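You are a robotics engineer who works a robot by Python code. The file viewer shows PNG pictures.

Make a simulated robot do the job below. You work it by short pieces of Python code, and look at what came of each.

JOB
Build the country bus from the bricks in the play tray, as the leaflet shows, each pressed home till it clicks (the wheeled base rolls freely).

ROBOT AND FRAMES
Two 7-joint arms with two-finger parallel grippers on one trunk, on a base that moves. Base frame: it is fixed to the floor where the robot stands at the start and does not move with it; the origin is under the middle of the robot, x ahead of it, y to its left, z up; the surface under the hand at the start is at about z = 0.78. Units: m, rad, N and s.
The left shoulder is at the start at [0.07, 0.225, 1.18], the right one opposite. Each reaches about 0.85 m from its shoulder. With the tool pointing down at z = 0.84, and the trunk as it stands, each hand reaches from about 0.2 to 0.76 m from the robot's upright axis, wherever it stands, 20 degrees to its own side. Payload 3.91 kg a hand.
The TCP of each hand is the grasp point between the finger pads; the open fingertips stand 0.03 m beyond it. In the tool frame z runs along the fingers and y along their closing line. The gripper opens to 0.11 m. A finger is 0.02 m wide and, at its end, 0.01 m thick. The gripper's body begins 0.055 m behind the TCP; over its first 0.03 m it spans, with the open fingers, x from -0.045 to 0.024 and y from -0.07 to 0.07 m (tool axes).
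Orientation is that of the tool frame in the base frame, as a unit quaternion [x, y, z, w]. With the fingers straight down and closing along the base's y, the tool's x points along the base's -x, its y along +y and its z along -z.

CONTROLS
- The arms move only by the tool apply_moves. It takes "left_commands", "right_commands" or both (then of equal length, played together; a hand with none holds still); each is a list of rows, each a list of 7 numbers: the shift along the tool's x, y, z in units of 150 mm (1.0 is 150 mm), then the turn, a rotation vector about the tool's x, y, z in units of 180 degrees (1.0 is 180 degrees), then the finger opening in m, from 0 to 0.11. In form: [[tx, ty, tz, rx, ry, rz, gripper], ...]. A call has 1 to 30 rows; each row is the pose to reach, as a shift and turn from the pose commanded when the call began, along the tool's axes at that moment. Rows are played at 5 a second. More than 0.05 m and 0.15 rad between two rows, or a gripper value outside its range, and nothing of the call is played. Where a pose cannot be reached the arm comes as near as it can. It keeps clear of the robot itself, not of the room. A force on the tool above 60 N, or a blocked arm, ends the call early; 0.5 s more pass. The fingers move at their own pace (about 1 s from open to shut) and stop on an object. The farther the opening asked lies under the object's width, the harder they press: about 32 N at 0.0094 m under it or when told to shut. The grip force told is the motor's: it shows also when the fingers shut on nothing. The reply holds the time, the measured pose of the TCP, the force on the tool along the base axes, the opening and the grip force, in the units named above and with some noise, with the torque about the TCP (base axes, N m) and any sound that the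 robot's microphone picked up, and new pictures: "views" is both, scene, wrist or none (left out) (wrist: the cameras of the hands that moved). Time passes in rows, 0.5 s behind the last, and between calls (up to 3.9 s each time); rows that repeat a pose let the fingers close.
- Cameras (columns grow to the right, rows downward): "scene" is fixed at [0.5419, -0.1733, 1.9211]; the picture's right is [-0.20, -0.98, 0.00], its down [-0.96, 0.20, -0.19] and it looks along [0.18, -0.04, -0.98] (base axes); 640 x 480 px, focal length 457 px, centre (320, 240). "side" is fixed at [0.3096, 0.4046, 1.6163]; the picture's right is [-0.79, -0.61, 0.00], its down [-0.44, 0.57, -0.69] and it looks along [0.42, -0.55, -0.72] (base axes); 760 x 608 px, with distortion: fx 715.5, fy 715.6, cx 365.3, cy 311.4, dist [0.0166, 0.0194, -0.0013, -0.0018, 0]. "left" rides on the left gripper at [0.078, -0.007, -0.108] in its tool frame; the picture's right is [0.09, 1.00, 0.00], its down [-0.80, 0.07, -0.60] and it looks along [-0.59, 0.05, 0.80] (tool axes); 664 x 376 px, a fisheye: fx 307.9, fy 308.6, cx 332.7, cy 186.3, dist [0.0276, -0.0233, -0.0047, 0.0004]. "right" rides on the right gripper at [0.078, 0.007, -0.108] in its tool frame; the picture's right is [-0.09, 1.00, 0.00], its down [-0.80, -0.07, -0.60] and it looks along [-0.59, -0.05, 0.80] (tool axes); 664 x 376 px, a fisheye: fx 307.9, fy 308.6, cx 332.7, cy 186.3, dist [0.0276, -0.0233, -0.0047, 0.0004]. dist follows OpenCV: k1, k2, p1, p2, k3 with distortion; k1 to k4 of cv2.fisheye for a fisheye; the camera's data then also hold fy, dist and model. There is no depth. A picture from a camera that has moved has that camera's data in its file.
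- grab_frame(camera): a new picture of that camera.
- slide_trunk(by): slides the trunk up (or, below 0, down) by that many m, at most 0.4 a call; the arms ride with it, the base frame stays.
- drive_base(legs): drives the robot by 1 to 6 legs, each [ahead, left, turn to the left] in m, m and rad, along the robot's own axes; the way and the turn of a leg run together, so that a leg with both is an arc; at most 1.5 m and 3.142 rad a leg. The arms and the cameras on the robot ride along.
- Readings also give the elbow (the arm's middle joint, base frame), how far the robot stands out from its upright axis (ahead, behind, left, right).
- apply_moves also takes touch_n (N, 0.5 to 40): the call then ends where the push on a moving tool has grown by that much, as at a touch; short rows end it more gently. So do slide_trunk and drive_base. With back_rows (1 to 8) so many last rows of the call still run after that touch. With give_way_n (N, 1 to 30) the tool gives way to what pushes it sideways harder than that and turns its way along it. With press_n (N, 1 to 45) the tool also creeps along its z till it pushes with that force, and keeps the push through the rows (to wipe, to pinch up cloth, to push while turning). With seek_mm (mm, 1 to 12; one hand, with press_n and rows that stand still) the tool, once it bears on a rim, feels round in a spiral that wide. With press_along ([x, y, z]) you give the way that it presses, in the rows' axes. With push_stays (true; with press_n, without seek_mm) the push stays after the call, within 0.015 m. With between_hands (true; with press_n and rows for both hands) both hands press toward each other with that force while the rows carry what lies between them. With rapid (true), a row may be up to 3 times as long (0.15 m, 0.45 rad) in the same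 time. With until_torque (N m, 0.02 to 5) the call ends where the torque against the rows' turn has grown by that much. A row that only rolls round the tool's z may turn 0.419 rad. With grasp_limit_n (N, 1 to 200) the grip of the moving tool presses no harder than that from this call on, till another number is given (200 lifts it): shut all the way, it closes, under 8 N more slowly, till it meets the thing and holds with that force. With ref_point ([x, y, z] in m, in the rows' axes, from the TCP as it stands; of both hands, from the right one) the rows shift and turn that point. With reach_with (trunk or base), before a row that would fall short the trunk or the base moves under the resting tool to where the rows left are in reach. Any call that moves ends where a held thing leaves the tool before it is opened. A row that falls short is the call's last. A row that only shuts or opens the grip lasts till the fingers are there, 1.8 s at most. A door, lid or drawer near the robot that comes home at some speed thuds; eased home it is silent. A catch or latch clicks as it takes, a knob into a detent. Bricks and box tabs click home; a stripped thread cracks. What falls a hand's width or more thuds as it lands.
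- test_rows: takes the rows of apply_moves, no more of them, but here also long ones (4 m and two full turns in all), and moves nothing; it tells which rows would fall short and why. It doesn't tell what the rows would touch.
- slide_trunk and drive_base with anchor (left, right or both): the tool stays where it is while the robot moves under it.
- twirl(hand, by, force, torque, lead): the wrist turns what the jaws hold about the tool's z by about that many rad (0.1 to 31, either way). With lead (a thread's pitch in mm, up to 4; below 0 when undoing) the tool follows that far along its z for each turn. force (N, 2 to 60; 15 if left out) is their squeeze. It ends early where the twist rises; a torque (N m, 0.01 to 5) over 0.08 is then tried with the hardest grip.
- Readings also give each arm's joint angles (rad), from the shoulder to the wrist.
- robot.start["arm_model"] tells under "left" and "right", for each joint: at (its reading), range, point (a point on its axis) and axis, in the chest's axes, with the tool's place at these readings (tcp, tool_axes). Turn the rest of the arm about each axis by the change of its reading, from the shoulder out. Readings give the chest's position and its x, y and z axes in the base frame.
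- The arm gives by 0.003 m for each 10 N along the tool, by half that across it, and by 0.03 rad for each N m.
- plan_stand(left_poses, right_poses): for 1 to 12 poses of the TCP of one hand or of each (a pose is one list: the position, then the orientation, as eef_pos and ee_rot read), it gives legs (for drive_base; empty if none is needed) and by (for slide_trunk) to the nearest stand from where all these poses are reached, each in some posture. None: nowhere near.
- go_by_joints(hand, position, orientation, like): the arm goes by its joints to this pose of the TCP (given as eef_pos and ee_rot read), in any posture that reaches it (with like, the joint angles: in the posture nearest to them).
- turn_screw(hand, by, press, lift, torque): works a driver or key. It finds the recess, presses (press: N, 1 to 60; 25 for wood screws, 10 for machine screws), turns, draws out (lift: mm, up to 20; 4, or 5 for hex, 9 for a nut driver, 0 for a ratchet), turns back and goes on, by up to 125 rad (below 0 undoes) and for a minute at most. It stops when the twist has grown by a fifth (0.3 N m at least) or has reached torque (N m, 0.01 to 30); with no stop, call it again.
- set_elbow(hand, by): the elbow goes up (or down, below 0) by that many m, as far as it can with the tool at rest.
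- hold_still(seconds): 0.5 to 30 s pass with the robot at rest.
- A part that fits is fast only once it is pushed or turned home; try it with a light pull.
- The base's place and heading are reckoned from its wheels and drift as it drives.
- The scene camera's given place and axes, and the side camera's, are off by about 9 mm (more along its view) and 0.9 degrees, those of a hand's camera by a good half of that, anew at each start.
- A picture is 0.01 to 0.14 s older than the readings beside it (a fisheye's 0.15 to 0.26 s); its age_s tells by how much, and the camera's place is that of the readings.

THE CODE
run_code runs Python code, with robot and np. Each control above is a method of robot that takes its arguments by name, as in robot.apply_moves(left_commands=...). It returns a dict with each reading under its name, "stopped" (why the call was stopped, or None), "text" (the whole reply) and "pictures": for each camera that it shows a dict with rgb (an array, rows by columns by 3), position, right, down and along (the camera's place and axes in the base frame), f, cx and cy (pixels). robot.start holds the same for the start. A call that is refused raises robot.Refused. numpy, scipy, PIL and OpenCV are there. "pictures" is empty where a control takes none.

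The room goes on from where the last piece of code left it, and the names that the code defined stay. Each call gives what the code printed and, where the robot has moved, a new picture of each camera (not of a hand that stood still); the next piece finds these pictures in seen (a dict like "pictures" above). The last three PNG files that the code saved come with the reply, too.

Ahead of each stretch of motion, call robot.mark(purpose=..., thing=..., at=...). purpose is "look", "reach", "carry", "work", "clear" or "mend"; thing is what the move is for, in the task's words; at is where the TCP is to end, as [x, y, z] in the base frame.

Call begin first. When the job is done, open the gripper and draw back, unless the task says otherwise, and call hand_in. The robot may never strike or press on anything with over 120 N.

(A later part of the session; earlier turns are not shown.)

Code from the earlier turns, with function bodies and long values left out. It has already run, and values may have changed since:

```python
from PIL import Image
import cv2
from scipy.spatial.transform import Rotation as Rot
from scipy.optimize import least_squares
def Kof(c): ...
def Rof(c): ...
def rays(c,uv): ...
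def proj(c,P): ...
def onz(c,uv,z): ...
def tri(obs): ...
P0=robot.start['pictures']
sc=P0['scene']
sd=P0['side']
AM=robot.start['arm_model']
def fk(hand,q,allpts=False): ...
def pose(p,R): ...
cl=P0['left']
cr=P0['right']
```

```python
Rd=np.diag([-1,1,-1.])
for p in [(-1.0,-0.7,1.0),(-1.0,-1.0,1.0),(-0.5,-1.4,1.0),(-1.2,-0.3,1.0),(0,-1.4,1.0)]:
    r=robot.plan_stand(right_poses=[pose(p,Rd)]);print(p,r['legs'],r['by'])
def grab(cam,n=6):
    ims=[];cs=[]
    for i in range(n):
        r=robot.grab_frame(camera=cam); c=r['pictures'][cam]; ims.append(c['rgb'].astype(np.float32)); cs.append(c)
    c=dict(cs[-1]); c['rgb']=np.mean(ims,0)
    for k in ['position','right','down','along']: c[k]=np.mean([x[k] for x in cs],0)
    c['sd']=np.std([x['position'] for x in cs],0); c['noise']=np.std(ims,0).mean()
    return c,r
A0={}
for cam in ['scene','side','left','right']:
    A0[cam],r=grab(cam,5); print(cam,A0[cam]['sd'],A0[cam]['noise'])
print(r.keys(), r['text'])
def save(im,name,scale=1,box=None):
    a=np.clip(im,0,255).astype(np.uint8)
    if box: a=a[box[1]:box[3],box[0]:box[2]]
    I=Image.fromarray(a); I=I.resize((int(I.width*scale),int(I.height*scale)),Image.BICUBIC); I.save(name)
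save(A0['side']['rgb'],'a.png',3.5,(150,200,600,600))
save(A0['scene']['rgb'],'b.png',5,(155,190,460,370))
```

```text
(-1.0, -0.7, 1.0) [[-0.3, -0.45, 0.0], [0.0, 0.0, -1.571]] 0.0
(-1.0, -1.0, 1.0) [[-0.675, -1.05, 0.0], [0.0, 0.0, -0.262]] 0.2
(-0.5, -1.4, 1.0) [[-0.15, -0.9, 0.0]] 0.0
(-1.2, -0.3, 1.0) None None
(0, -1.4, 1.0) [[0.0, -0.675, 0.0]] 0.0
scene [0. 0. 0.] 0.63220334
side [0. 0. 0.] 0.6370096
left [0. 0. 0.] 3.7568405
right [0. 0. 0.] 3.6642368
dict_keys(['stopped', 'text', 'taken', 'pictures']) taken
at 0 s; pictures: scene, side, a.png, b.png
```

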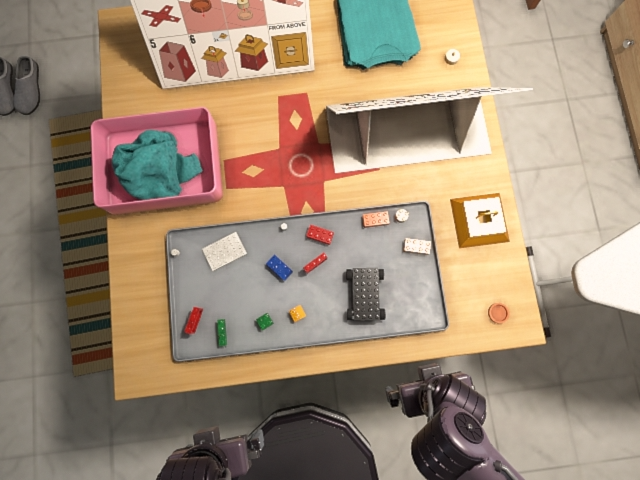

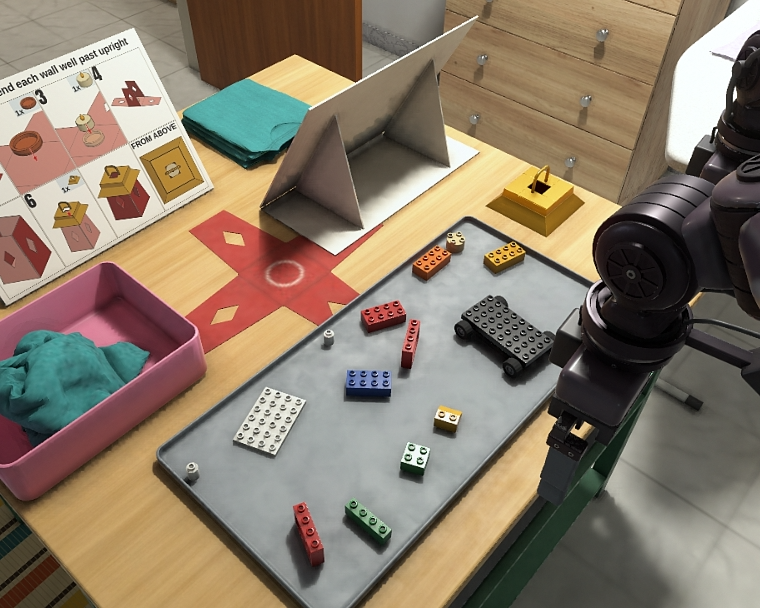

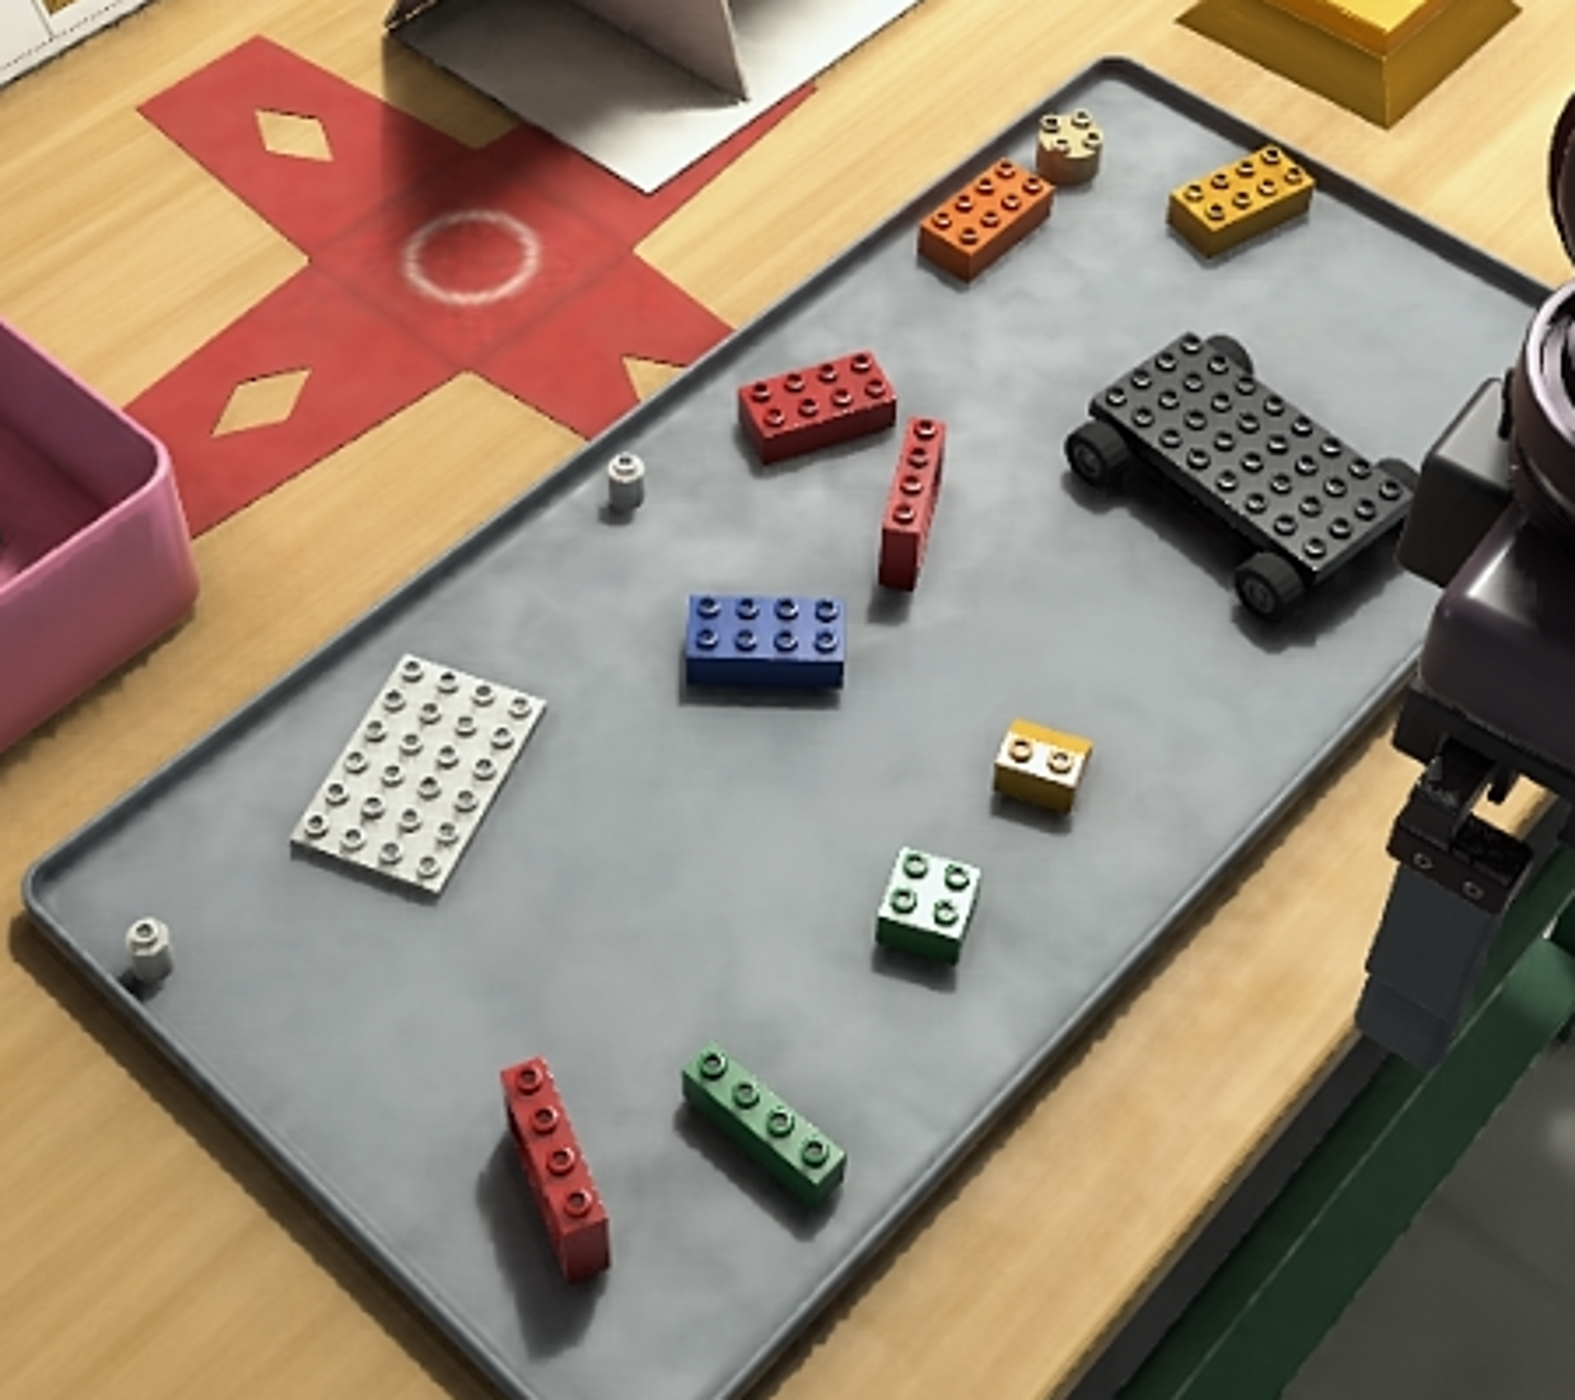

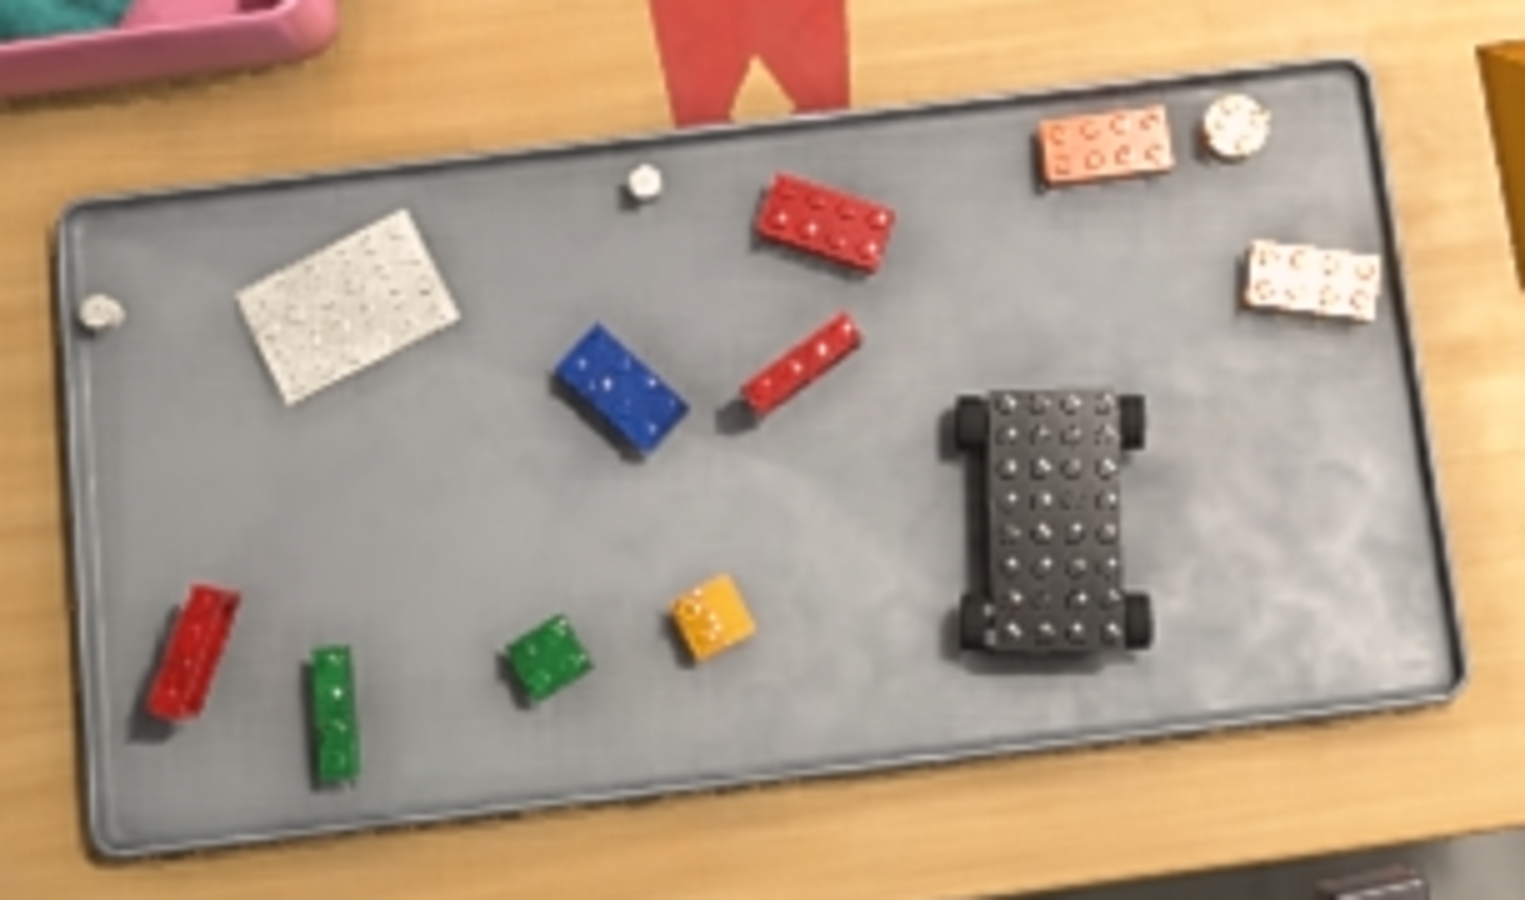

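```python
def Rz(a): return Rot.from_euler('z',a).as_matrix()
def Rdown(yaw): return Rz(yaw)@np.diag([1,-1,-1.])   # tool x along heading yaw
def ik(hand,P,R,q0,chestp,chestR,w=0.01,marg=0.03):
    rg=np.array(AM[hand]['range']); lo=rg[:,0]+marg; hi=rg[:,1]-marg
    Pc=chestR.T@(np.array(P)-chestp); Rc=chestR.T@R
    def f(q):
        p,r=fk(hand,q); return np.r_[(p-Pc)*10,Rot.from_matrix(r@Rc.T).as_rotvec()*2,w*(q-q0)]
    s=least_squares(f,np.clip(q0,lo+1e-4,hi-1e-4),bounds=(lo,hi)); return s.x,np.linalg.norm(s.fun[:3])/10,np.linalg.norm(s.fun[3:6])/2
qL=np.array(robot.start['left_joint angles'])
hd=np.radians(-72); cp=np.array([0.125,-0.40,1.1795])+Rz(hd)@[0.004,0,0]; cR=Rz(hd)
rng=np.random.default_rng(0)
for P in [(0.985,-0.47,1.10),(0.995,-0.47,1.05)]:
    sols=[]
    for i in range(25):
        rg=np.array(AM['left']['range']); q0=qL if i==0 else rng.uniform(rg[:,0],rg[:,1])
        q,e,er=ik('left',P,Rdown(np.radians(-4.5)),q0,cp,cR,w=0.003)
        if e<0.003 and er<0.02: sols.append((np.abs(q-qL).sum(),q,e))
    sols.sort(key=lambda s:s[0])
    print(P,len(sols))
    for s in sols[:8]: print(s[1],round(s[2],4),(cR@fk('left',s[1],True)[2][3]+cp))
# tool->camera
def toolR(q): return Rot.from_quat(q).as_matrix()
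Rt=toolR(robot.start['left_ee_rot']); pt=np.array(robot.start['left_eef_pos'])
camL_p=Rt.T@(cl['position']-pt); camL_R=Rt.T@Rof(cl); print(camL_p,camL_R)
def camat(P,R,p=None,Rc=None):
    p=camL_p if p is None else p; Rc=camL_R if Rc is None else Rc
    c={k:cl[k] for k in ['f','fy','cx','cy','dist','model']}; c['position']=np.array(P)+R@p; M=R@Rc
    c['right'],c['down'],c['along']=M.T; return c
BL=np.array([1.094,-0.29,0.785]);TL=np.array([0.941,-0.275,1.052]);ex=np.array([-0.0333,-0.405,0])
for P in [(0.985,-0.47,1.10),(0.995,-0.47,1.05)]:
    c=camat(P,Rdown(np.radians(-4.5)))
    for v in [0,0.29,0.58,0.87,1]:
        print(v,proj(c,[BL+(TL-BL)*v+ex*u for u in [0,.25,.5,.75,1]]).round(0).ravel())
```

```text
(0.985, -0.47, 1.1) 19
[ 1.9143  1.2014 -0.1026  0.0649 -0.8725 -1.861  -2.3061] 0.0 [ 0.6576 -0.4028  1.2353]
[ 1.633   1.1862  0.2402  0.2486 -0.8559 -1.9744 -2.3287] 0.0 [ 0.6613 -0.4119  1.2056]
[ 1.625   1.185   0.249   0.2544 -0.8534 -1.9771 -2.3314] 0.0 [ 0.6614 -0.4122  1.2047]
[ 1.625   1.185   0.249   0.2544 -0.8533 -1.9771 -2.3315] 0.0 [ 0.6614 -0.4122  1.2047]
[ 1.6249  1.185   0.249   0.2544 -0.8533 -1.9771 -2.3315] 0.0 [ 0.6614 -0.4122  1.2047]
[ 1.6249  1.185   0.249   0.2544 -0.8533 -1.9771 -2.3315] 0.0 [ 0.6614 -0.4122  1.2047]
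[ 2.3773  0.917   2.4947  0.5174 -0.6116  1.495  -0.4958] 0.0 [ 0.6362 -0.4455  1.2934]
[ 2.3114  0.9303  2.5356  0.4477 -0.7099  1.5285 -0.5885] 0.0 [ 0.6397 -0.4502  1.2823]
(0.995, -0.47, 1.05) 22
[ 1.1071  1.1024  0.584   0.5431 -0.4646 -1.9443 -2.7061] 0.0 [ 0.6585 -0.4267  1.1383]
[ 2.3445  0.9725  2.5339  0.5679 -0.404   1.3948 -0.3093] 0.0 [ 0.6429 -0.4375  1.2793]
[ 2.3963  0.964   2.4518  0.6189 -0.1993  1.3812 -0.1328] 0.0 [ 0.6407 -0.4326  1.2871]
[2.418  0.9651 2.3863 0.6342 0.0106 1.3776 0.0451] 0.0 [ 0.6402 -0.4289  1.2895]
[2.4198 0.9685 2.3671 0.6313 0.0873 1.3783 0.11  ] 0.0 [ 0.6406 -0.4276  1.289 ]
[-0.8255  2.1642 -0.5744  0.5396 -0.4734  1.4033 -0.3705] 0.0 [ 0.6441 -0.4397  1.2751]
[-0.7745  2.173  -0.6397  0.5908 -0.3279  1.3881 -0.2431] 0.0 [ 0.6419 -0.4355  1.2829]
[2.3945 1.0063 2.3226 0.5654 0.4109 1.3955 0.3876] 0.0 [ 0.6449 -0.4212  1.2789]
[ 0.0774 -0.0068 -0.1087] [[ 0.0887 -0.8024 -0.5902]
 [ 0.9961  0.0717  0.0522]
 [ 0.0004 -0.5925  0.8056]]
0 [199. -22. 272. -26. 351. -21. 428.  -9. 494.   9.]
0.29 [173.  15. 256.  11. 350.  16. 440.  31. 514.  50.]
0.58 [141.  69. 236.  67. 348.  73. 455.  88. 537. 106.]
0.87 [105. 147. 210. 152. 345. 162. 471. 173. 560. 183.]
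1 [ 91. 191. 198. 202. 343. 214. 477. 221. 568. 224.]
0 [183. -15. 264. -19. 353. -14. 439.   0. 511.  21.]
0.29 [152.  30. 245.  25. 353.  31. 455.  48. 534.  69.]
0.58 [115.  97. 219.  96. 351. 104. 473. 120. 560. 137.]
0.87 [ 77. 192. 189. 205. 347. 218. 491. 226. 582. 228.]
1 [ 64. 243. 178. 267. 344. 283. 495. 283. 589. 274.]
at 0 s; pictures: none, as the robot has not moved
```

```python
robot.mark(purpose="look",thing="bus leaflet",at=[1.01,-0.47,1.10])
r=robot.drive_base(legs=[[0.125,-0.40,0.0],[0,0,-1.257]])
print(r['text'])
last=r
```

```text
time: 5.7
left_eef_pos: [0.2752, -0.7433, 1.1314]
left_ee_rot: [0.585, 0.811, 0.002, 0.0]
left_ft_force: [0.0, 0.3, -0.5]
left_torque: [-0.01, 0.0, 0.0]
left_finger_gap: 0.1102
left_gripper_force: 0.1
left_joint angles: [2.735, 0.278, -2.107, 1.981, -0.948, 0.955, -3.007]
left_elbow: [0.4639, -0.4916, 1.4458]
right_eef_pos: [-0.0607, -0.8728, 1.0877]
right_ee_rot: [0.585, 0.811, 0.001, 0.0]
right_ft_force: [-0.3, 0.8, -0.5]
right_torque: [0.04, 0.0, 0.01]
right_finger_gap: 0.11
right_gripper_force: 0.2
right_joint angles: [-0.197, 2.224, 0.468, 2.058, -1.414, 0.654, 2.335]
right_elbow: [-0.2708, -0.6605, 1.3605]
trunk travel left (down, up): [-0.675, 0.265]
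robot x, y, heading: [0.1278, -0.395, -1.247]
stands out: [0.445, 0.265, 0.357, 0.542]
chest position: [0.1267, -0.4009, 1.1794]
chest axes: [[0.3158, -0.9488, -0.0029], [0.9488, 0.3158, 0.0018], [-0.0008, -0.0033, 1.0]]
at 6 s; pictures: scene, right, left, side
```

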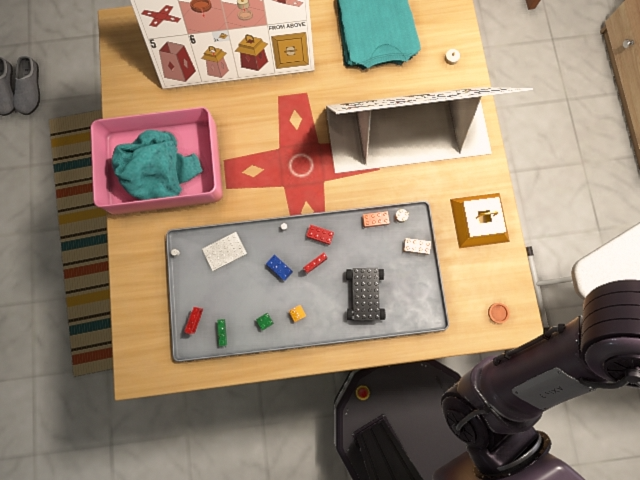

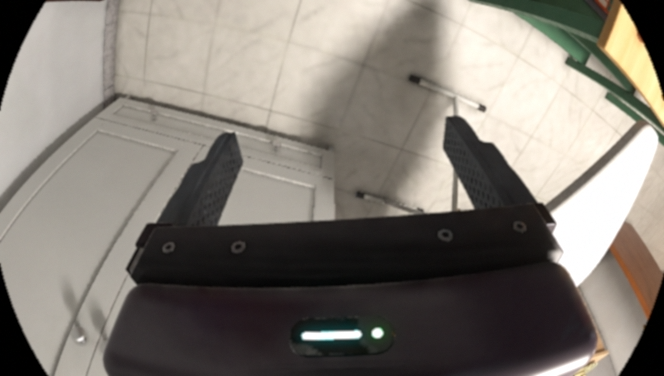

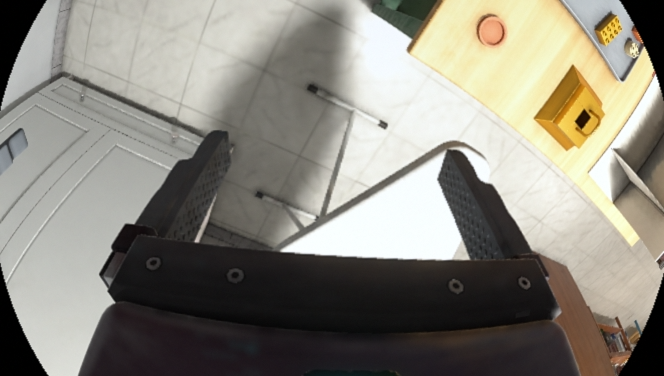

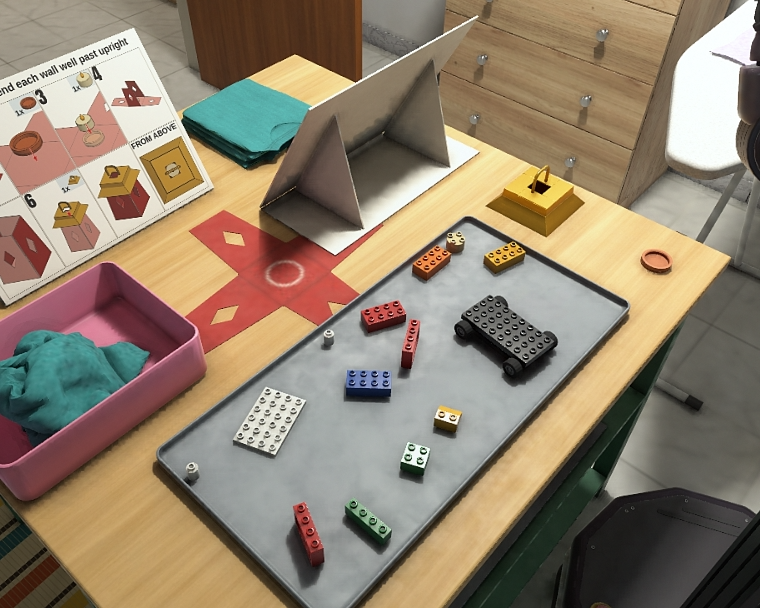

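```python
def chest(r): 
    M=np.array(r['chest axes']).T; u,s,vt=np.linalg.svd(M); return np.array(r['chest position']),u@vt
cp,cR=chest(last); qL=np.array(last['left_joint angles'])
print(cR@fk('left',qL)[0]+cp, last['left_eef_pos'])
# 'chest axes' convention check
M=np.array(last['chest axes']); print(M@fk('left',qL)[0]+cp)
```

```text
[ 0.2768 -0.7384  1.1313] [0.2752, -0.7433, 1.1314]
[ 0.209  -0.0408  1.1319]
at 6 s; pictures: none, as the robot has not moved
```

```python
def Rtilt(yaw,tilt): return Rz(yaw)@Rot.from_euler('y',-tilt).as_matrix()@np.diag([1,-1,-1.])  # tilt>0: fingers lean toward tool x
Rlook=Rtilt(np.radians(-4.5),np.radians(6)); print(Rlook[:,2])
for P in [(1.01,-0.47,1.10),(0.90,-0.47,1.15)]:
    sols=[]
    for i in range(40):
        rg=np.array(AM['left']['range']); q0=qL if i==0 else rng.uniform(rg[:,0],rg[:,1])
        q,e,er=ik('left',P,Rlook,q0,cp,cR,w=0.003)
        if e<0.003 and er<0.02 and all(np.abs(q-s[1]).max()>0.3 for s in sols): sols.append((np.abs(q-qL).max(),q,e))
    sols.sort(key=lambda s:s[0])
    print(P,len(sols))
    for s in sols[:10]:
        path=np.array([cR@fk('left',qL+(s[1]-qL)*t)[0]+cp for t in np.linspace(0,1,21)])
        a,b=path[0],path[-1];u=(b-a)/np.linalg.norm(b-a)
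        dev=np.linalg.norm(np.cross(path-a,u),axis=1).max()
        print(s[1].round(2),'elbow',(cR@fk('left',s[1],True)[2][3]+cp).round(2),'dev',round(dev,2),'minz',path[:,2].min().round(3))
```

```text
[ 0.1042 -0.0082 -0.9945]
(1.01, -0.47, 1.1) 12
[ 1.69  1.19  0.04  0.22 -0.77 -1.79 -2.41] elbow [ 0.66 -0.41  1.21] dev 0.58 minz 1.1
[ 1.26  1.12  0.4   0.56 -0.35 -1.91 -2.8 ] elbow [ 0.66 -0.42  1.16] dev 0.58 minz 1.1
[-0.66  2.23 -0.8   0.61 -0.01  1.36  0.03] elbow [ 0.63 -0.43  1.31] dev 0.29 minz 0.83
[-0.7   2.17 -0.87  0.51  0.49  1.39  0.46] elbow [ 0.64 -0.42  1.29] dev 0.3 minz 0.826
[-0.76  2.21 -0.62  0.51 -0.48  1.39 -0.37] elbow [ 0.64 -0.44  1.29] dev 0.29 minz 0.828
[2.48 0.93 2.29 0.59 0.24 1.36 0.24] elbow [ 0.63 -0.42  1.3 ] dev 0.77 minz 1.1
[ 2.47  0.91  2.39  0.6  -0.16  1.36 -0.1 ] elbow [ 0.63 -0.43  1.31] dev 0.76 minz 1.1
[2.22 1.13 2.54 0.17 0.78 1.56 0.74] elbow [ 0.66 -0.4   1.24] dev 0.76 minz 1.086
[ 2.37  0.93  2.54  0.49 -0.51  1.39 -0.4 ] elbow [ 0.64 -0.44  1.29] dev 0.74 minz 1.1
[ 1.83  1.04 -0.32  0.06  0.78 -1.7   2.49] elbow [ 0.65 -0.45  1.24] dev 0.69 minz 1.1
(0.9, -0.47, 1.15) 7
[-0.16  2.39 -0.55  1.09 -1.22  0.98 -0.81] elbow [ 0.58 -0.37  1.39] dev 0.22 minz 0.938
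[-0.18  2.54 -0.78  1.24 -0.75  1.11 -0.47] elbow [ 0.55 -0.39  1.41] dev 0.23 minz 0.925
[2.79 0.46 1.98 1.3  0.39 1.15 0.34] elbow [ 0.54 -0.44  1.42] dev 0.74 minz 1.131
[2.45 0.55 1.59 1.   1.44 0.84 1.1 ] elbow [ 0.58 -0.49  1.37] dev 0.77 minz 1.131
[2.86 0.48 2.08 1.32 0.06 1.17 0.11] elbow [ 0.53 -0.42  1.43] dev 0.73 minz 1.131
[ 2.94  0.54  2.25  1.29 -0.45  1.15 -0.25] elbow [ 0.54 -0.4   1.42] dev 0.72 minz 1.131
[ 2.94  0.71  2.54  1.1  -1.13  1.06 -0.76] elbow [ 0.58 -0.39  1.39] dev 0.72 minz 1.131
at 6 s; pictures: none, as the robot has not moved
```

```python
def cur(r,h='left'): return np.array(r[h+'_eef_pos']),toolR(r[h+'_ee_rot'])
def yawof(R): return np.arctan2(R[1,0],R[0,0])
def mkrows(p0,R0,poses):
    rows=[];prev=np.zeros(3)
    for p,R,g in poses:
        t=R0.T@(np.array(p)-p0)/0.15; rv=Rot.from_matrix(R0.T@R).as_rotvec()
        n=np.linalg.norm(rv)
        if n>1e-6:
            alt=rv/n*(n-2*np.pi)
            if np.linalg.norm(alt-prev)<np.linalg.norm(rv-prev): rv=alt
        prev=rv
        rows.append([float(x) for x in np.r_[t,rv/np.pi,g]])
    return rows
p0,R0=cur(last); y0=yawof(R0); print(np.degrees(y0))
for dy in [-113,247]:
    ps=[]
    N=30
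    for i in range(1,N+1):
        s=i/N
        ps.append((p0+(np.array([0.95,-0.47,1.15])-p0)*s,Rtilt(y0+np.radians(dy)*s,0),0.11))
    rows=mkrows(p0,R0,ps)
    try: print(dy,robot.test_rows(left_commands=rows)['text'])
    except Exception as e: print(e)
    q=qL.copy()
    for i,(p,R,g) in enumerate(ps):
        q,e,er=ik('left',p,R,q,cp,cR,w=0.05,marg=0.0)
        if i%3==2: print(i,q.round(2),round(e,3),round(er,3))
```

```text
108.39200567040072
-113 left hand would fall short: row 2, 3, 4, 5, 6, 7, 8, 9, 10, 11, 12, 13, 14, 15, 16, 17, 18, 19, 20, 21, 22, 23, 24, 25, 26, 27, 28, 29, 30 (row 2: joint 1, 7 at its end (1 is at the shoulder); short by 0.016 m and 0.035 rad; another posture of the arm reaches the last pose; with reach_with the robot looks for a place from which the rows are in reach)
2 [ 2.97  0.27 -2.45  2.11 -0.54  1.01 -3.  ] 0.026 0.135
5 [ 2.97  0.24 -2.57  2.13 -0.47  1.02 -3.  ] 0.078 0.378
8 [ 2.97  0.54 -2.18  2.51 -1.08  0.65 -3.  ] 0.108 0.65
11 [ 2.97  0.26 -2.37  2.51 -1.01  0.5  -3.  ] 0.141 0.925
14 [ 2.97 -0.24 -2.57  2.51 -0.79  0.35 -3.  ] 0.172 1.151
17 [ 2.43  0.05 -2.57  2.51 -1.47 -0.09 -3.  ] 0.2 1.349
20 [ 2.39 -0.05 -2.57  2.51 -1.47 -0.03 -3.  ] 0.262 1.453
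23 [ 2.33 -0.14 -2.57  2.51 -1.47  0.04 -3.  ] 0.329 1.556
26 [ 2.26 -0.24 -2.57  2.51 -1.47  0.11 -3.  ] 0.4 1.656
29 [ 2.18 -0.34 -2.57  2.51 -1.47  0.19 -3.  ] 0.472 1.749
247 left hand would fall short: row 10, 11, 12, 13, 14, 15, 16, 17, 18, 19, 20, 21, 22, 23, 24, 25, 26, 27, 28, 29, 30 (row 10: joint 1, 5 at its end (1 is at the shoulder); short by 0.017 m and 0.087 rad; another posture of the arm reaches the last pose; with reach_with the robot looks for a place from which the rows are in reach)
2 [ 2.78  0.46 -2.18  2.08 -1.07  0.93 -2.76] 0.0 0.0
5 [ 2.87  0.64 -2.3   2.15 -1.22  0.9  -2.56] 0.0 0.0
8 [ 2.97  0.8  -2.44  2.15 -1.41  0.85 -2.41] 0.0 0.0
11 [ 2.97  0.84 -2.57  2.07 -1.47  0.76 -2.17] 0.034 0.02
14 [ 2.95  0.94 -2.57  2.05 -1.47  0.61 -1.77] 0.092 0.107
17 [ 2.81  1.11 -2.57  1.76 -1.47  0.44 -1.67] 0.138 0.207
20 [ 2.73  1.22 -2.57  1.38 -1.47  0.32 -1.65] 0.154 0.287
23 [ 2.66  1.23 -2.57  1.01 -1.47  0.26 -1.59] 0.146 0.316
26 [ 2.56  1.18 -2.57  0.65 -1.47  0.26 -1.48] 0.116 0.333
29 [ 2.44  1.11 -2.57  0.35 -1.47  0.29 -1.28] 0.072 0.36
at 6 s; pictures: scene, side
```

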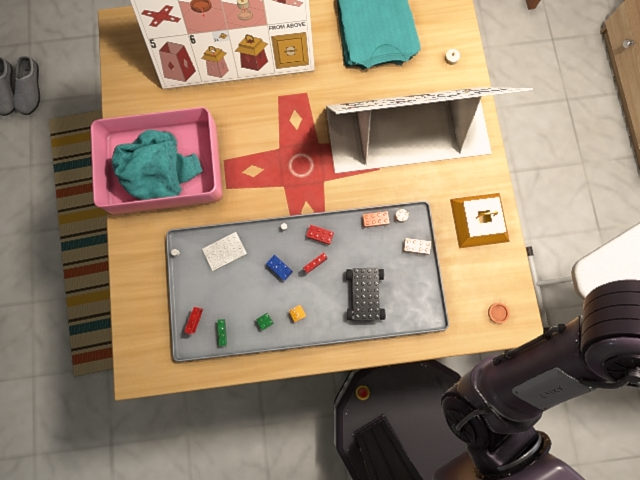

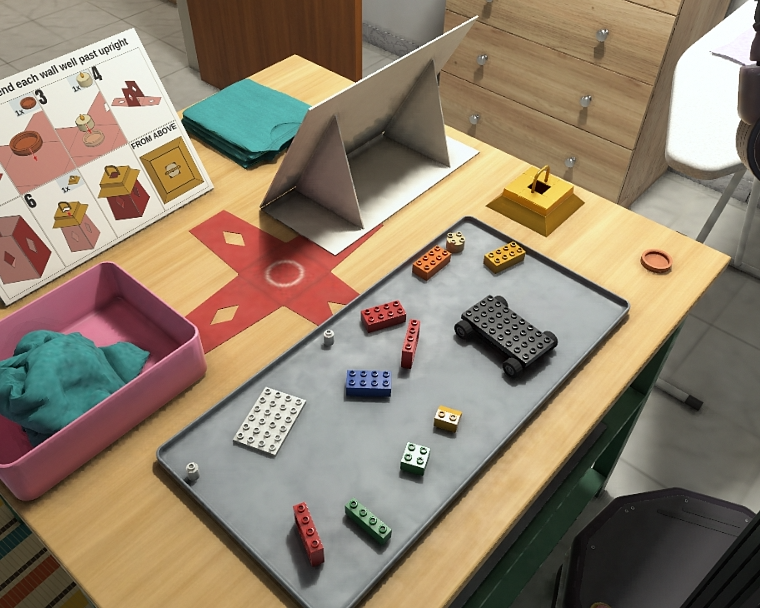

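```python
rgL=np.array(AM['left']['range'])
def ikm(P,R,q0,cp,cR):
    # IK with soft limit avoidance
    Pc=cR.T@(np.array(P)-cp); Rc=cR.T@R; mid=rgL.mean(1); hw=(rgL[:,1]-rgL[:,0])/2
    def f(q):
        p,r=fk('left',q); return np.r_[(p-Pc)*30,Rot.from_matrix(r@Rc.T).as_rotvec()*6,0.1*((q-mid)/hw)**3]
    s=least_squares(f,np.clip(q0,rgL[:,0]+1e-3,rgL[:,1]-1e-3),bounds=(rgL[:,0],rgL[:,1]))
    return s.x,np.linalg.norm(s.fun[:3])/30,np.minimum(s.x-rgL[:,0],rgL[:,1]-s.x).min()
for hd in [0,-0.6]:
  c0=np.array([0.127,-0.40,1.1795]);R_=Rz(hd)
  for P in [(0.57,-0.28,0.84),(0.57,-0.28,0.98),(0.6,0.14,0.82),(0.75,0.03,0.82),(0.7,-0.42,0.82)]:
    for nm,q0 in [('B',[-0.3,1.8,-0.5,1.5,0.6,0.7,0]),('C',[0.3,0.5,0,1.5,0,-1.3,0])]:
        q,e,m=ikm(P,Rdown(0.8 if nm=='B' else np.pi),np.array(q0,float),c0,R_)
        print(hd,P,nm,q.round(2),round(e,3),round(m,2),(R_@fk('left',q,True)[2][3]+c0).round(2))
```

```text
0 (0.57, -0.28, 0.84) B [-1.15  2.57  0.81  1.96 -0.85  0.12  0.54] 0.024 0.0 [ 0.44 -0.02  1.27]
0 (0.57, -0.28, 0.84) C [ 0.11 -0.03 -0.28  1.91  0.01 -2.01  0.27] 0.003 0.0 [ 0.25 -0.19  0.88]
0 (0.57, -0.28, 0.98) B [-1.15  2.57  1.26  1.89 -1.39  0.32  0.51] 0.0 0.0 [ 0.43 -0.03  1.28]
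0 (0.57, -0.28, 0.98) C [ 0.14 -0.04 -0.27  2.19  0.   -2.01  0.28] 0.039 0.0 [ 0.26 -0.19  0.89]
0 (0.6, 0.14, 0.82) B [-1.05  2.25  0.16  1.3  -0.65  0.54 -0.33] 0.0 0.1 [0.37 0.06 1.26]
0 (0.6, 0.14, 0.82) C [ 0.4   0.31  0.57  1.35  0.07 -1.86 -0.71] 0.0 0.15 [ 0.32 -0.07  0.93]
0 (0.75, 0.03, 0.82) B [-1.15  2.57  0.22  1.21 -0.42  0.58  0.06] 0.036 0.0 [ 0.43 -0.01  1.27]
0 (0.75, 0.03, 0.82) C [ 0.89  0.34  0.3   0.66 -0.83 -1.62  0.38] 0.0 0.39 [ 0.42 -0.07  1.02]
0 (0.7, -0.42, 0.82) B [-1.15  2.57  0.82  1.85 -0.54  0.12  0.5 ] 0.133 0.0 [ 0.44 -0.02  1.27]
0 (0.7, -0.42, 0.82) C [ 0.64 -0.28 -0.42  1.07  0.22 -1.76  0.28] 0.0 0.12 [ 0.38 -0.26  0.96]
-0.6 (0.57, -0.28, 0.84) B [-0.4   1.94 -0.1   2.3  -0.95 -0.06  0.59] 0.0 0.22 [ 0.52 -0.05  1.27]
-0.6 (0.57, -0.28, 0.84) C [-0.29 -0.12  0.45  2.34  0.04 -2.01  0.1 ] 0.002 0.0 [ 0.24 -0.24  0.89]
-0.6 (0.57, -0.28, 0.98) B [ 0.17  2.18 -0.19  2.43 -1.11  0.39  0.67] 0.0 0.08 [ 0.44 -0.04  1.35]
-0.6 (0.57, -0.28, 0.98) C [-0.21 -0.1   0.47  2.51  0.01 -2.01  0.11] 0.066 0.0 [ 0.26 -0.24  0.88]
-0.6 (0.6, 0.14, 0.82) B [ 0.07  2.05 -1.53  1.48 -0.14  0.57 -0.22] 0.0 0.51 [ 0.46 -0.02  1.3 ]
-0.6 (0.6, 0.14, 0.82) C [-0.01  0.42  1.5   1.48  0.1  -1.9  -1.  ] 0.0 0.11 [ 0.39 -0.14  0.91]
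-0.6 (0.75, 0.03, 0.82) B [-0.25  1.82 -0.6   1.21 -0.81  0.5  -0.37] 0.0 0.65 [ 0.5  -0.03  1.24]
-0.6 (0.75, 0.03, 0.82) C [ 0.22  0.49  1.1   1.31  0.05 -1.85 -0.6 ] 0.0 0.16 [ 0.45 -0.16  0.93]
-0.6 (0.7, -0.42, 0.82) B [-1.12  2.44  0.53  1.68 -0.81  0.26  0.73] 0.0 0.03 [ 0.6  -0.22  1.27]
-0.6 (0.7, -0.42, 0.82) C [ 0.21  0.12  0.08  1.74  0.27 -1.97  0.25] 0.0 0.04 [ 0.4  -0.27  0.89]
at 6 s; pictures: none, as the robot has not moved
```

```python
robot.mark(purpose="look",thing="bus leaflet",at=[1.01,-0.47,1.10])
r=robot.slide_trunk(by=0.10); last=r
cp,cR=chest(r)
Pm=[0.86,-0.47,1.18]
q,e,m=ikm(Pm,Rlook,np.array([-0.18,2.4,-0.78,1.24,-0.75,1.11,-0.47]),cp,cR); print(q,e,m)
try:
    r=robot.go_by_joints(hand='left',position=Pm,orientation=list(map(float,Rot.from_matrix(Rlook).as_quat())),like=[float(x) for x in q]); last=r
except robot.Refused as ex_: print('refused',ex_)
print(r['text'])
```

```text
[ 0.1037  2.3454 -0.6368  1.4663 -1.0903  0.7284 -0.5779] 2.7352423511370252e-05 0.2202628783485565
time: 13.9
left_eef_pos: [0.8597, -0.4701, 1.179]
left_ee_rot: [0.998, -0.04, 0.052, 0.001]
left_ft_force: [0.7, -0.5, 0.4]
left_torque: [0.02, 0.0, -0.02]
left_finger_gap: 0.1102
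left_gripper_force: 0.1
left_joint angles: [0.126, 2.34, -0.637, 1.475, -1.108, 0.717, -0.586]
left_elbow: [0.5737, -0.3114, 1.4821]
right_eef_pos: [-0.058, -0.8733, 1.1892]
right_ee_rot: [0.585, 0.811, 0.0, -0.001]
right_ft_force: [-0.6, 0.4, 0.4]
right_torque: [-0.06, -0.02, 0.0]
right_finger_gap: 0.11
right_gripper_force: 0.1
right_joint angles: [-0.199, 2.224, 0.466, 2.056, -1.412, 0.653, 2.334]
right_elbow: [-0.2672, -0.6603, 1.4648]
trunk travel left (down, up): [-0.775, 0.165]
robot x, y, heading: [0.1279, -0.395, -1.245]
stands out: [0.446, 0.265, 0.76, 0.538]
chest position: [0.1289, -0.4, 1.2798]
chest axes: [[0.317, -0.9484, -0.0025], [0.9484, 0.317, -0.0009], [0.0017, -0.0021, 1.0]]
at 14 s; pictures: scene, right, left, side
```

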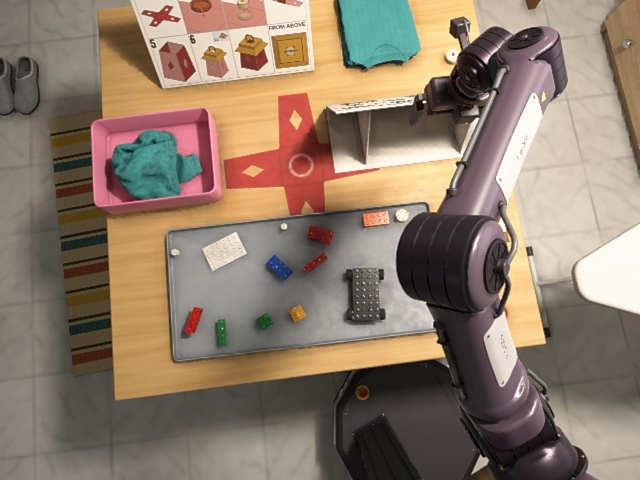

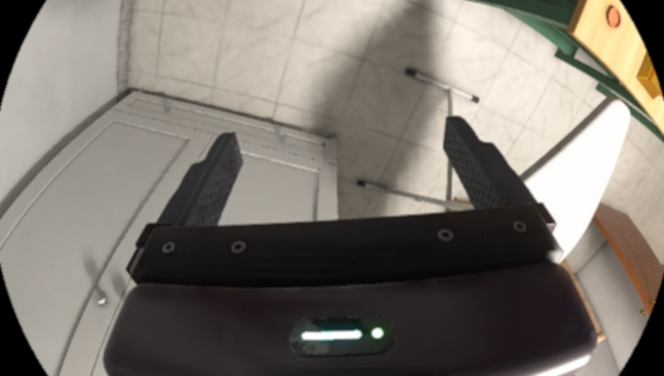

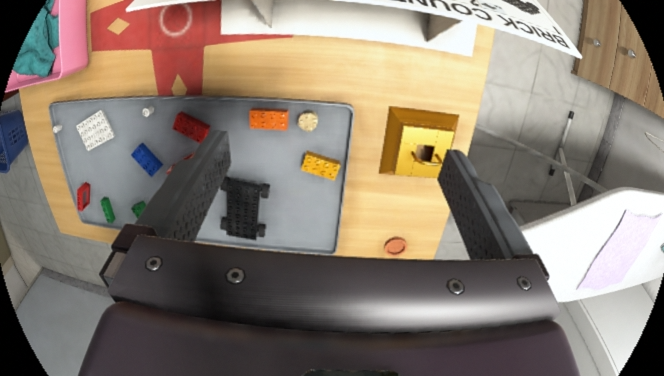

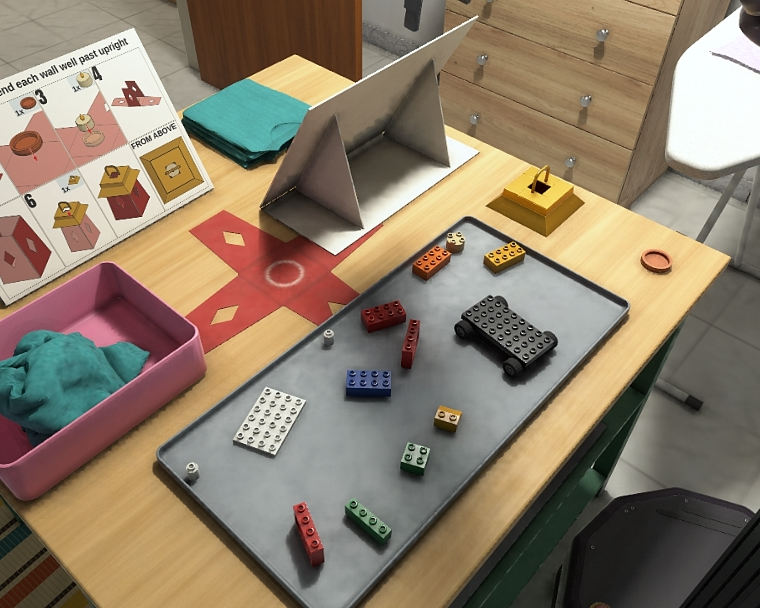

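```python
LOG=[]
def snap(tag,n=8,side=False):
    c,_=grab('left',n); c['tag']=tag; c['tcp']=cur(last); c['gap']=last['left_finger_gap']; LOG.append(c); return c
s1=snap('over1')
def ss(s): return s*s*(3-2*s)
def lin(p0,R0,p1,R1,g,N,g0=None,ease=True):
    rv=Rot.from_matrix(R1@R0.T).as_rotvec(); out=[]
    for i in range(1,N+1):
        s=i/N; s=ss(s) if ease else s
        out.append((p0+(np.array(p1)-p0)*s,Rot.from_rotvec(rv*s).as_matrix()@R0,g))
    return out
p0,R0=cur(last)
for x in [1.01,1.02,1.03,1.04]:
    rows=mkrows(p0,R0,lin(p0,R0,[x,-0.47,1.10],Rlook,0.11,8)+lin(np.array([x,-0.47,1.10]),Rlook,[x,-0.47,1.02],Rlook,0.11,4))
    print(x,robot.test_rows(left_commands=rows)['text'])
print(tri([(s1,(580,57)),(sd,(478,16.5))]),tri([(s1,(580,57)),(sc,(533,89))]))
print(tri([(s1,(127,11)),(sd,(310,108))]))
```

```text
1.01 every row is in reach
1.02 every row is in reach
1.03 left hand would fall short: row 11, 12 (row 11: joint 1 at its end (1 is at the shoulder); short by 0.009 m and 0.0 rad; another posture of the arm reaches the last pose; with reach_with the robot looks for a place from which the rows are in reach)
1.04 left hand would fall short: row 8, 9, 10, 11, 12 (row 8: joint 1 at its end (1 is at the shoulder); short by 0.003 m and 0.0 rad; the last pose is in reach with the trunk moved by -0.05 m; with reach_with the robot looks for a place from which the rows are in reach)
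(array([ 0.9259, -0.7114,  1.0538]), [np.float64(0.003807769871297263), np.float64(0.003807769871297269)]) (array([ 0.9267, -0.7013,  1.0566]), [np.float64(0.002380154439274128), np.float64(0.0023801544392740544)])
(array([ 0.9564, -0.2972,  1.0568]), [np.float64(0.0011458629716990978), np.float64(0.0011458629716991707)])
at 14 s; pictures: scene, side
```

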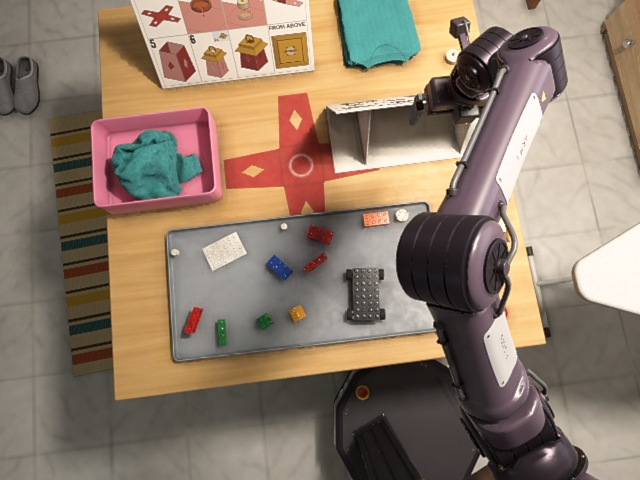

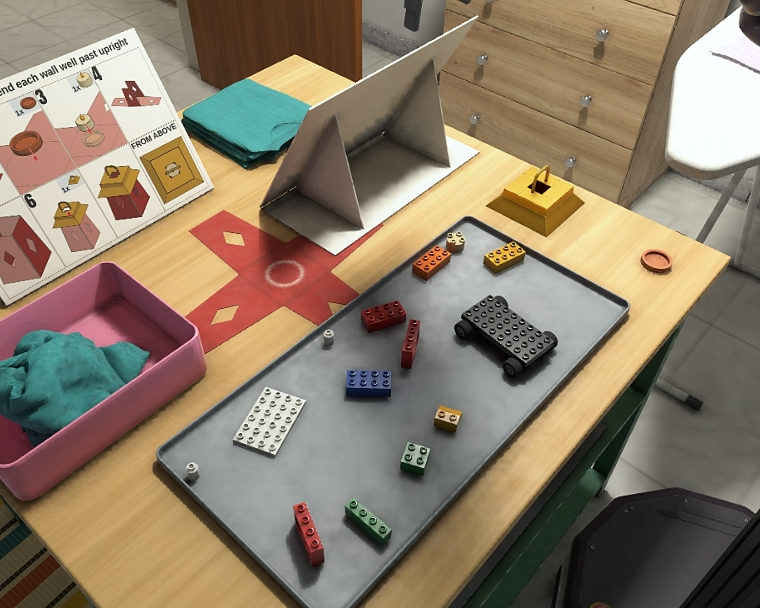

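```python
CMD={}
def play(poses,views='wrist',h='left',**kw):
    global last
    p0,R0=CMD.get(h,cur(last,h))
    rows=mkrows(p0,R0,poses)
    r=robot.apply_moves(**{h+'_commands':rows},views=views,**kw); last=r
    CMD[h]=(np.array(poses[-1][0]),poses[-1][1]) if r['stopped'] is None else cur(r,h)
    return r
CMD['left']=(np.array(Pm),Rlook)
p0,R0=CMD['left']
r=play(lin(p0,R0,[1.02,-0.48,1.09],Rlook,0.11,7)); print(r['text'])
s2=snap('look1',12)
def rectify(c,O,ex,ey,W,H):
    u,v=np.meshgrid((np.arange(W)+.5)/W,(np.arange(H)+.5)/H)
    uv=proj(c,O+u.reshape(-1,1)*ex+v.reshape(-1,1)*ey).reshape(H,W,2).astype(np.float32)
    return cv2.remap(c['rgb'].astype(np.float32),uv[...,0],uv[...,1],cv2.INTER_CUBIC)
TLf=np.array([0.926,-0.706,1.056]);TRf=np.array([0.957,-0.297,1.056]);BRf=np.array([1.11,-0.309,0.785])
save(rectify(s2,TLf,TRf-TLf,BRf-TRf,1600,1210),'a.png')
save(s2['rgb'],'b.png',2.5)
```

```text
time: 15.8
left_eef_pos: [1.0205, -0.4796, 1.0916]
left_ee_rot: [0.998, -0.041, 0.051, 0.002]
left_ft_force: [-0.7, 0.7, -0.2]
left_torque: [-0.02, 0.0, 0.04]
left_finger_gap: 0.1102
left_gripper_force: 0.0
left_joint angles: [-1.031, 2.101, -0.288, 0.471, -0.565, 1.21, -0.442]
left_elbow: [0.654, -0.441, 1.3367]
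right_eef_pos: [-0.0583, -0.8733, 1.1892]
right_ee_rot: [0.585, 0.811, 0.0, -0.001]
right_ft_force: [-0.2, 0.2, 1.1]
right_torque: [-0.02, 0.0, -0.01]
right_finger_gap: 0.11
right_gripper_force: 0.0
right_joint angles: [-0.194, 2.22, 0.463, 2.058, -1.414, 0.653, 2.332]
right_elbow: [-0.269, -0.6619, 1.4647]
left joints allow a turn about the tool's z of: [3.665, -3.491]
trunk travel left (down, up): [-0.775, 0.165]
robot x, y, heading: [0.1279, -0.3949, -1.245]
stands out: [0.446, 0.265, 0.909, 0.538]
chest position: [0.1308, -0.4002, 1.2809]
chest axes: [[0.317, -0.9484, -0.003], [0.9484, 0.317, -0.0012], [0.0021, -0.0025, 1.0]]
at 16 s; pictures: scene, left, side, a.png, b.png
```

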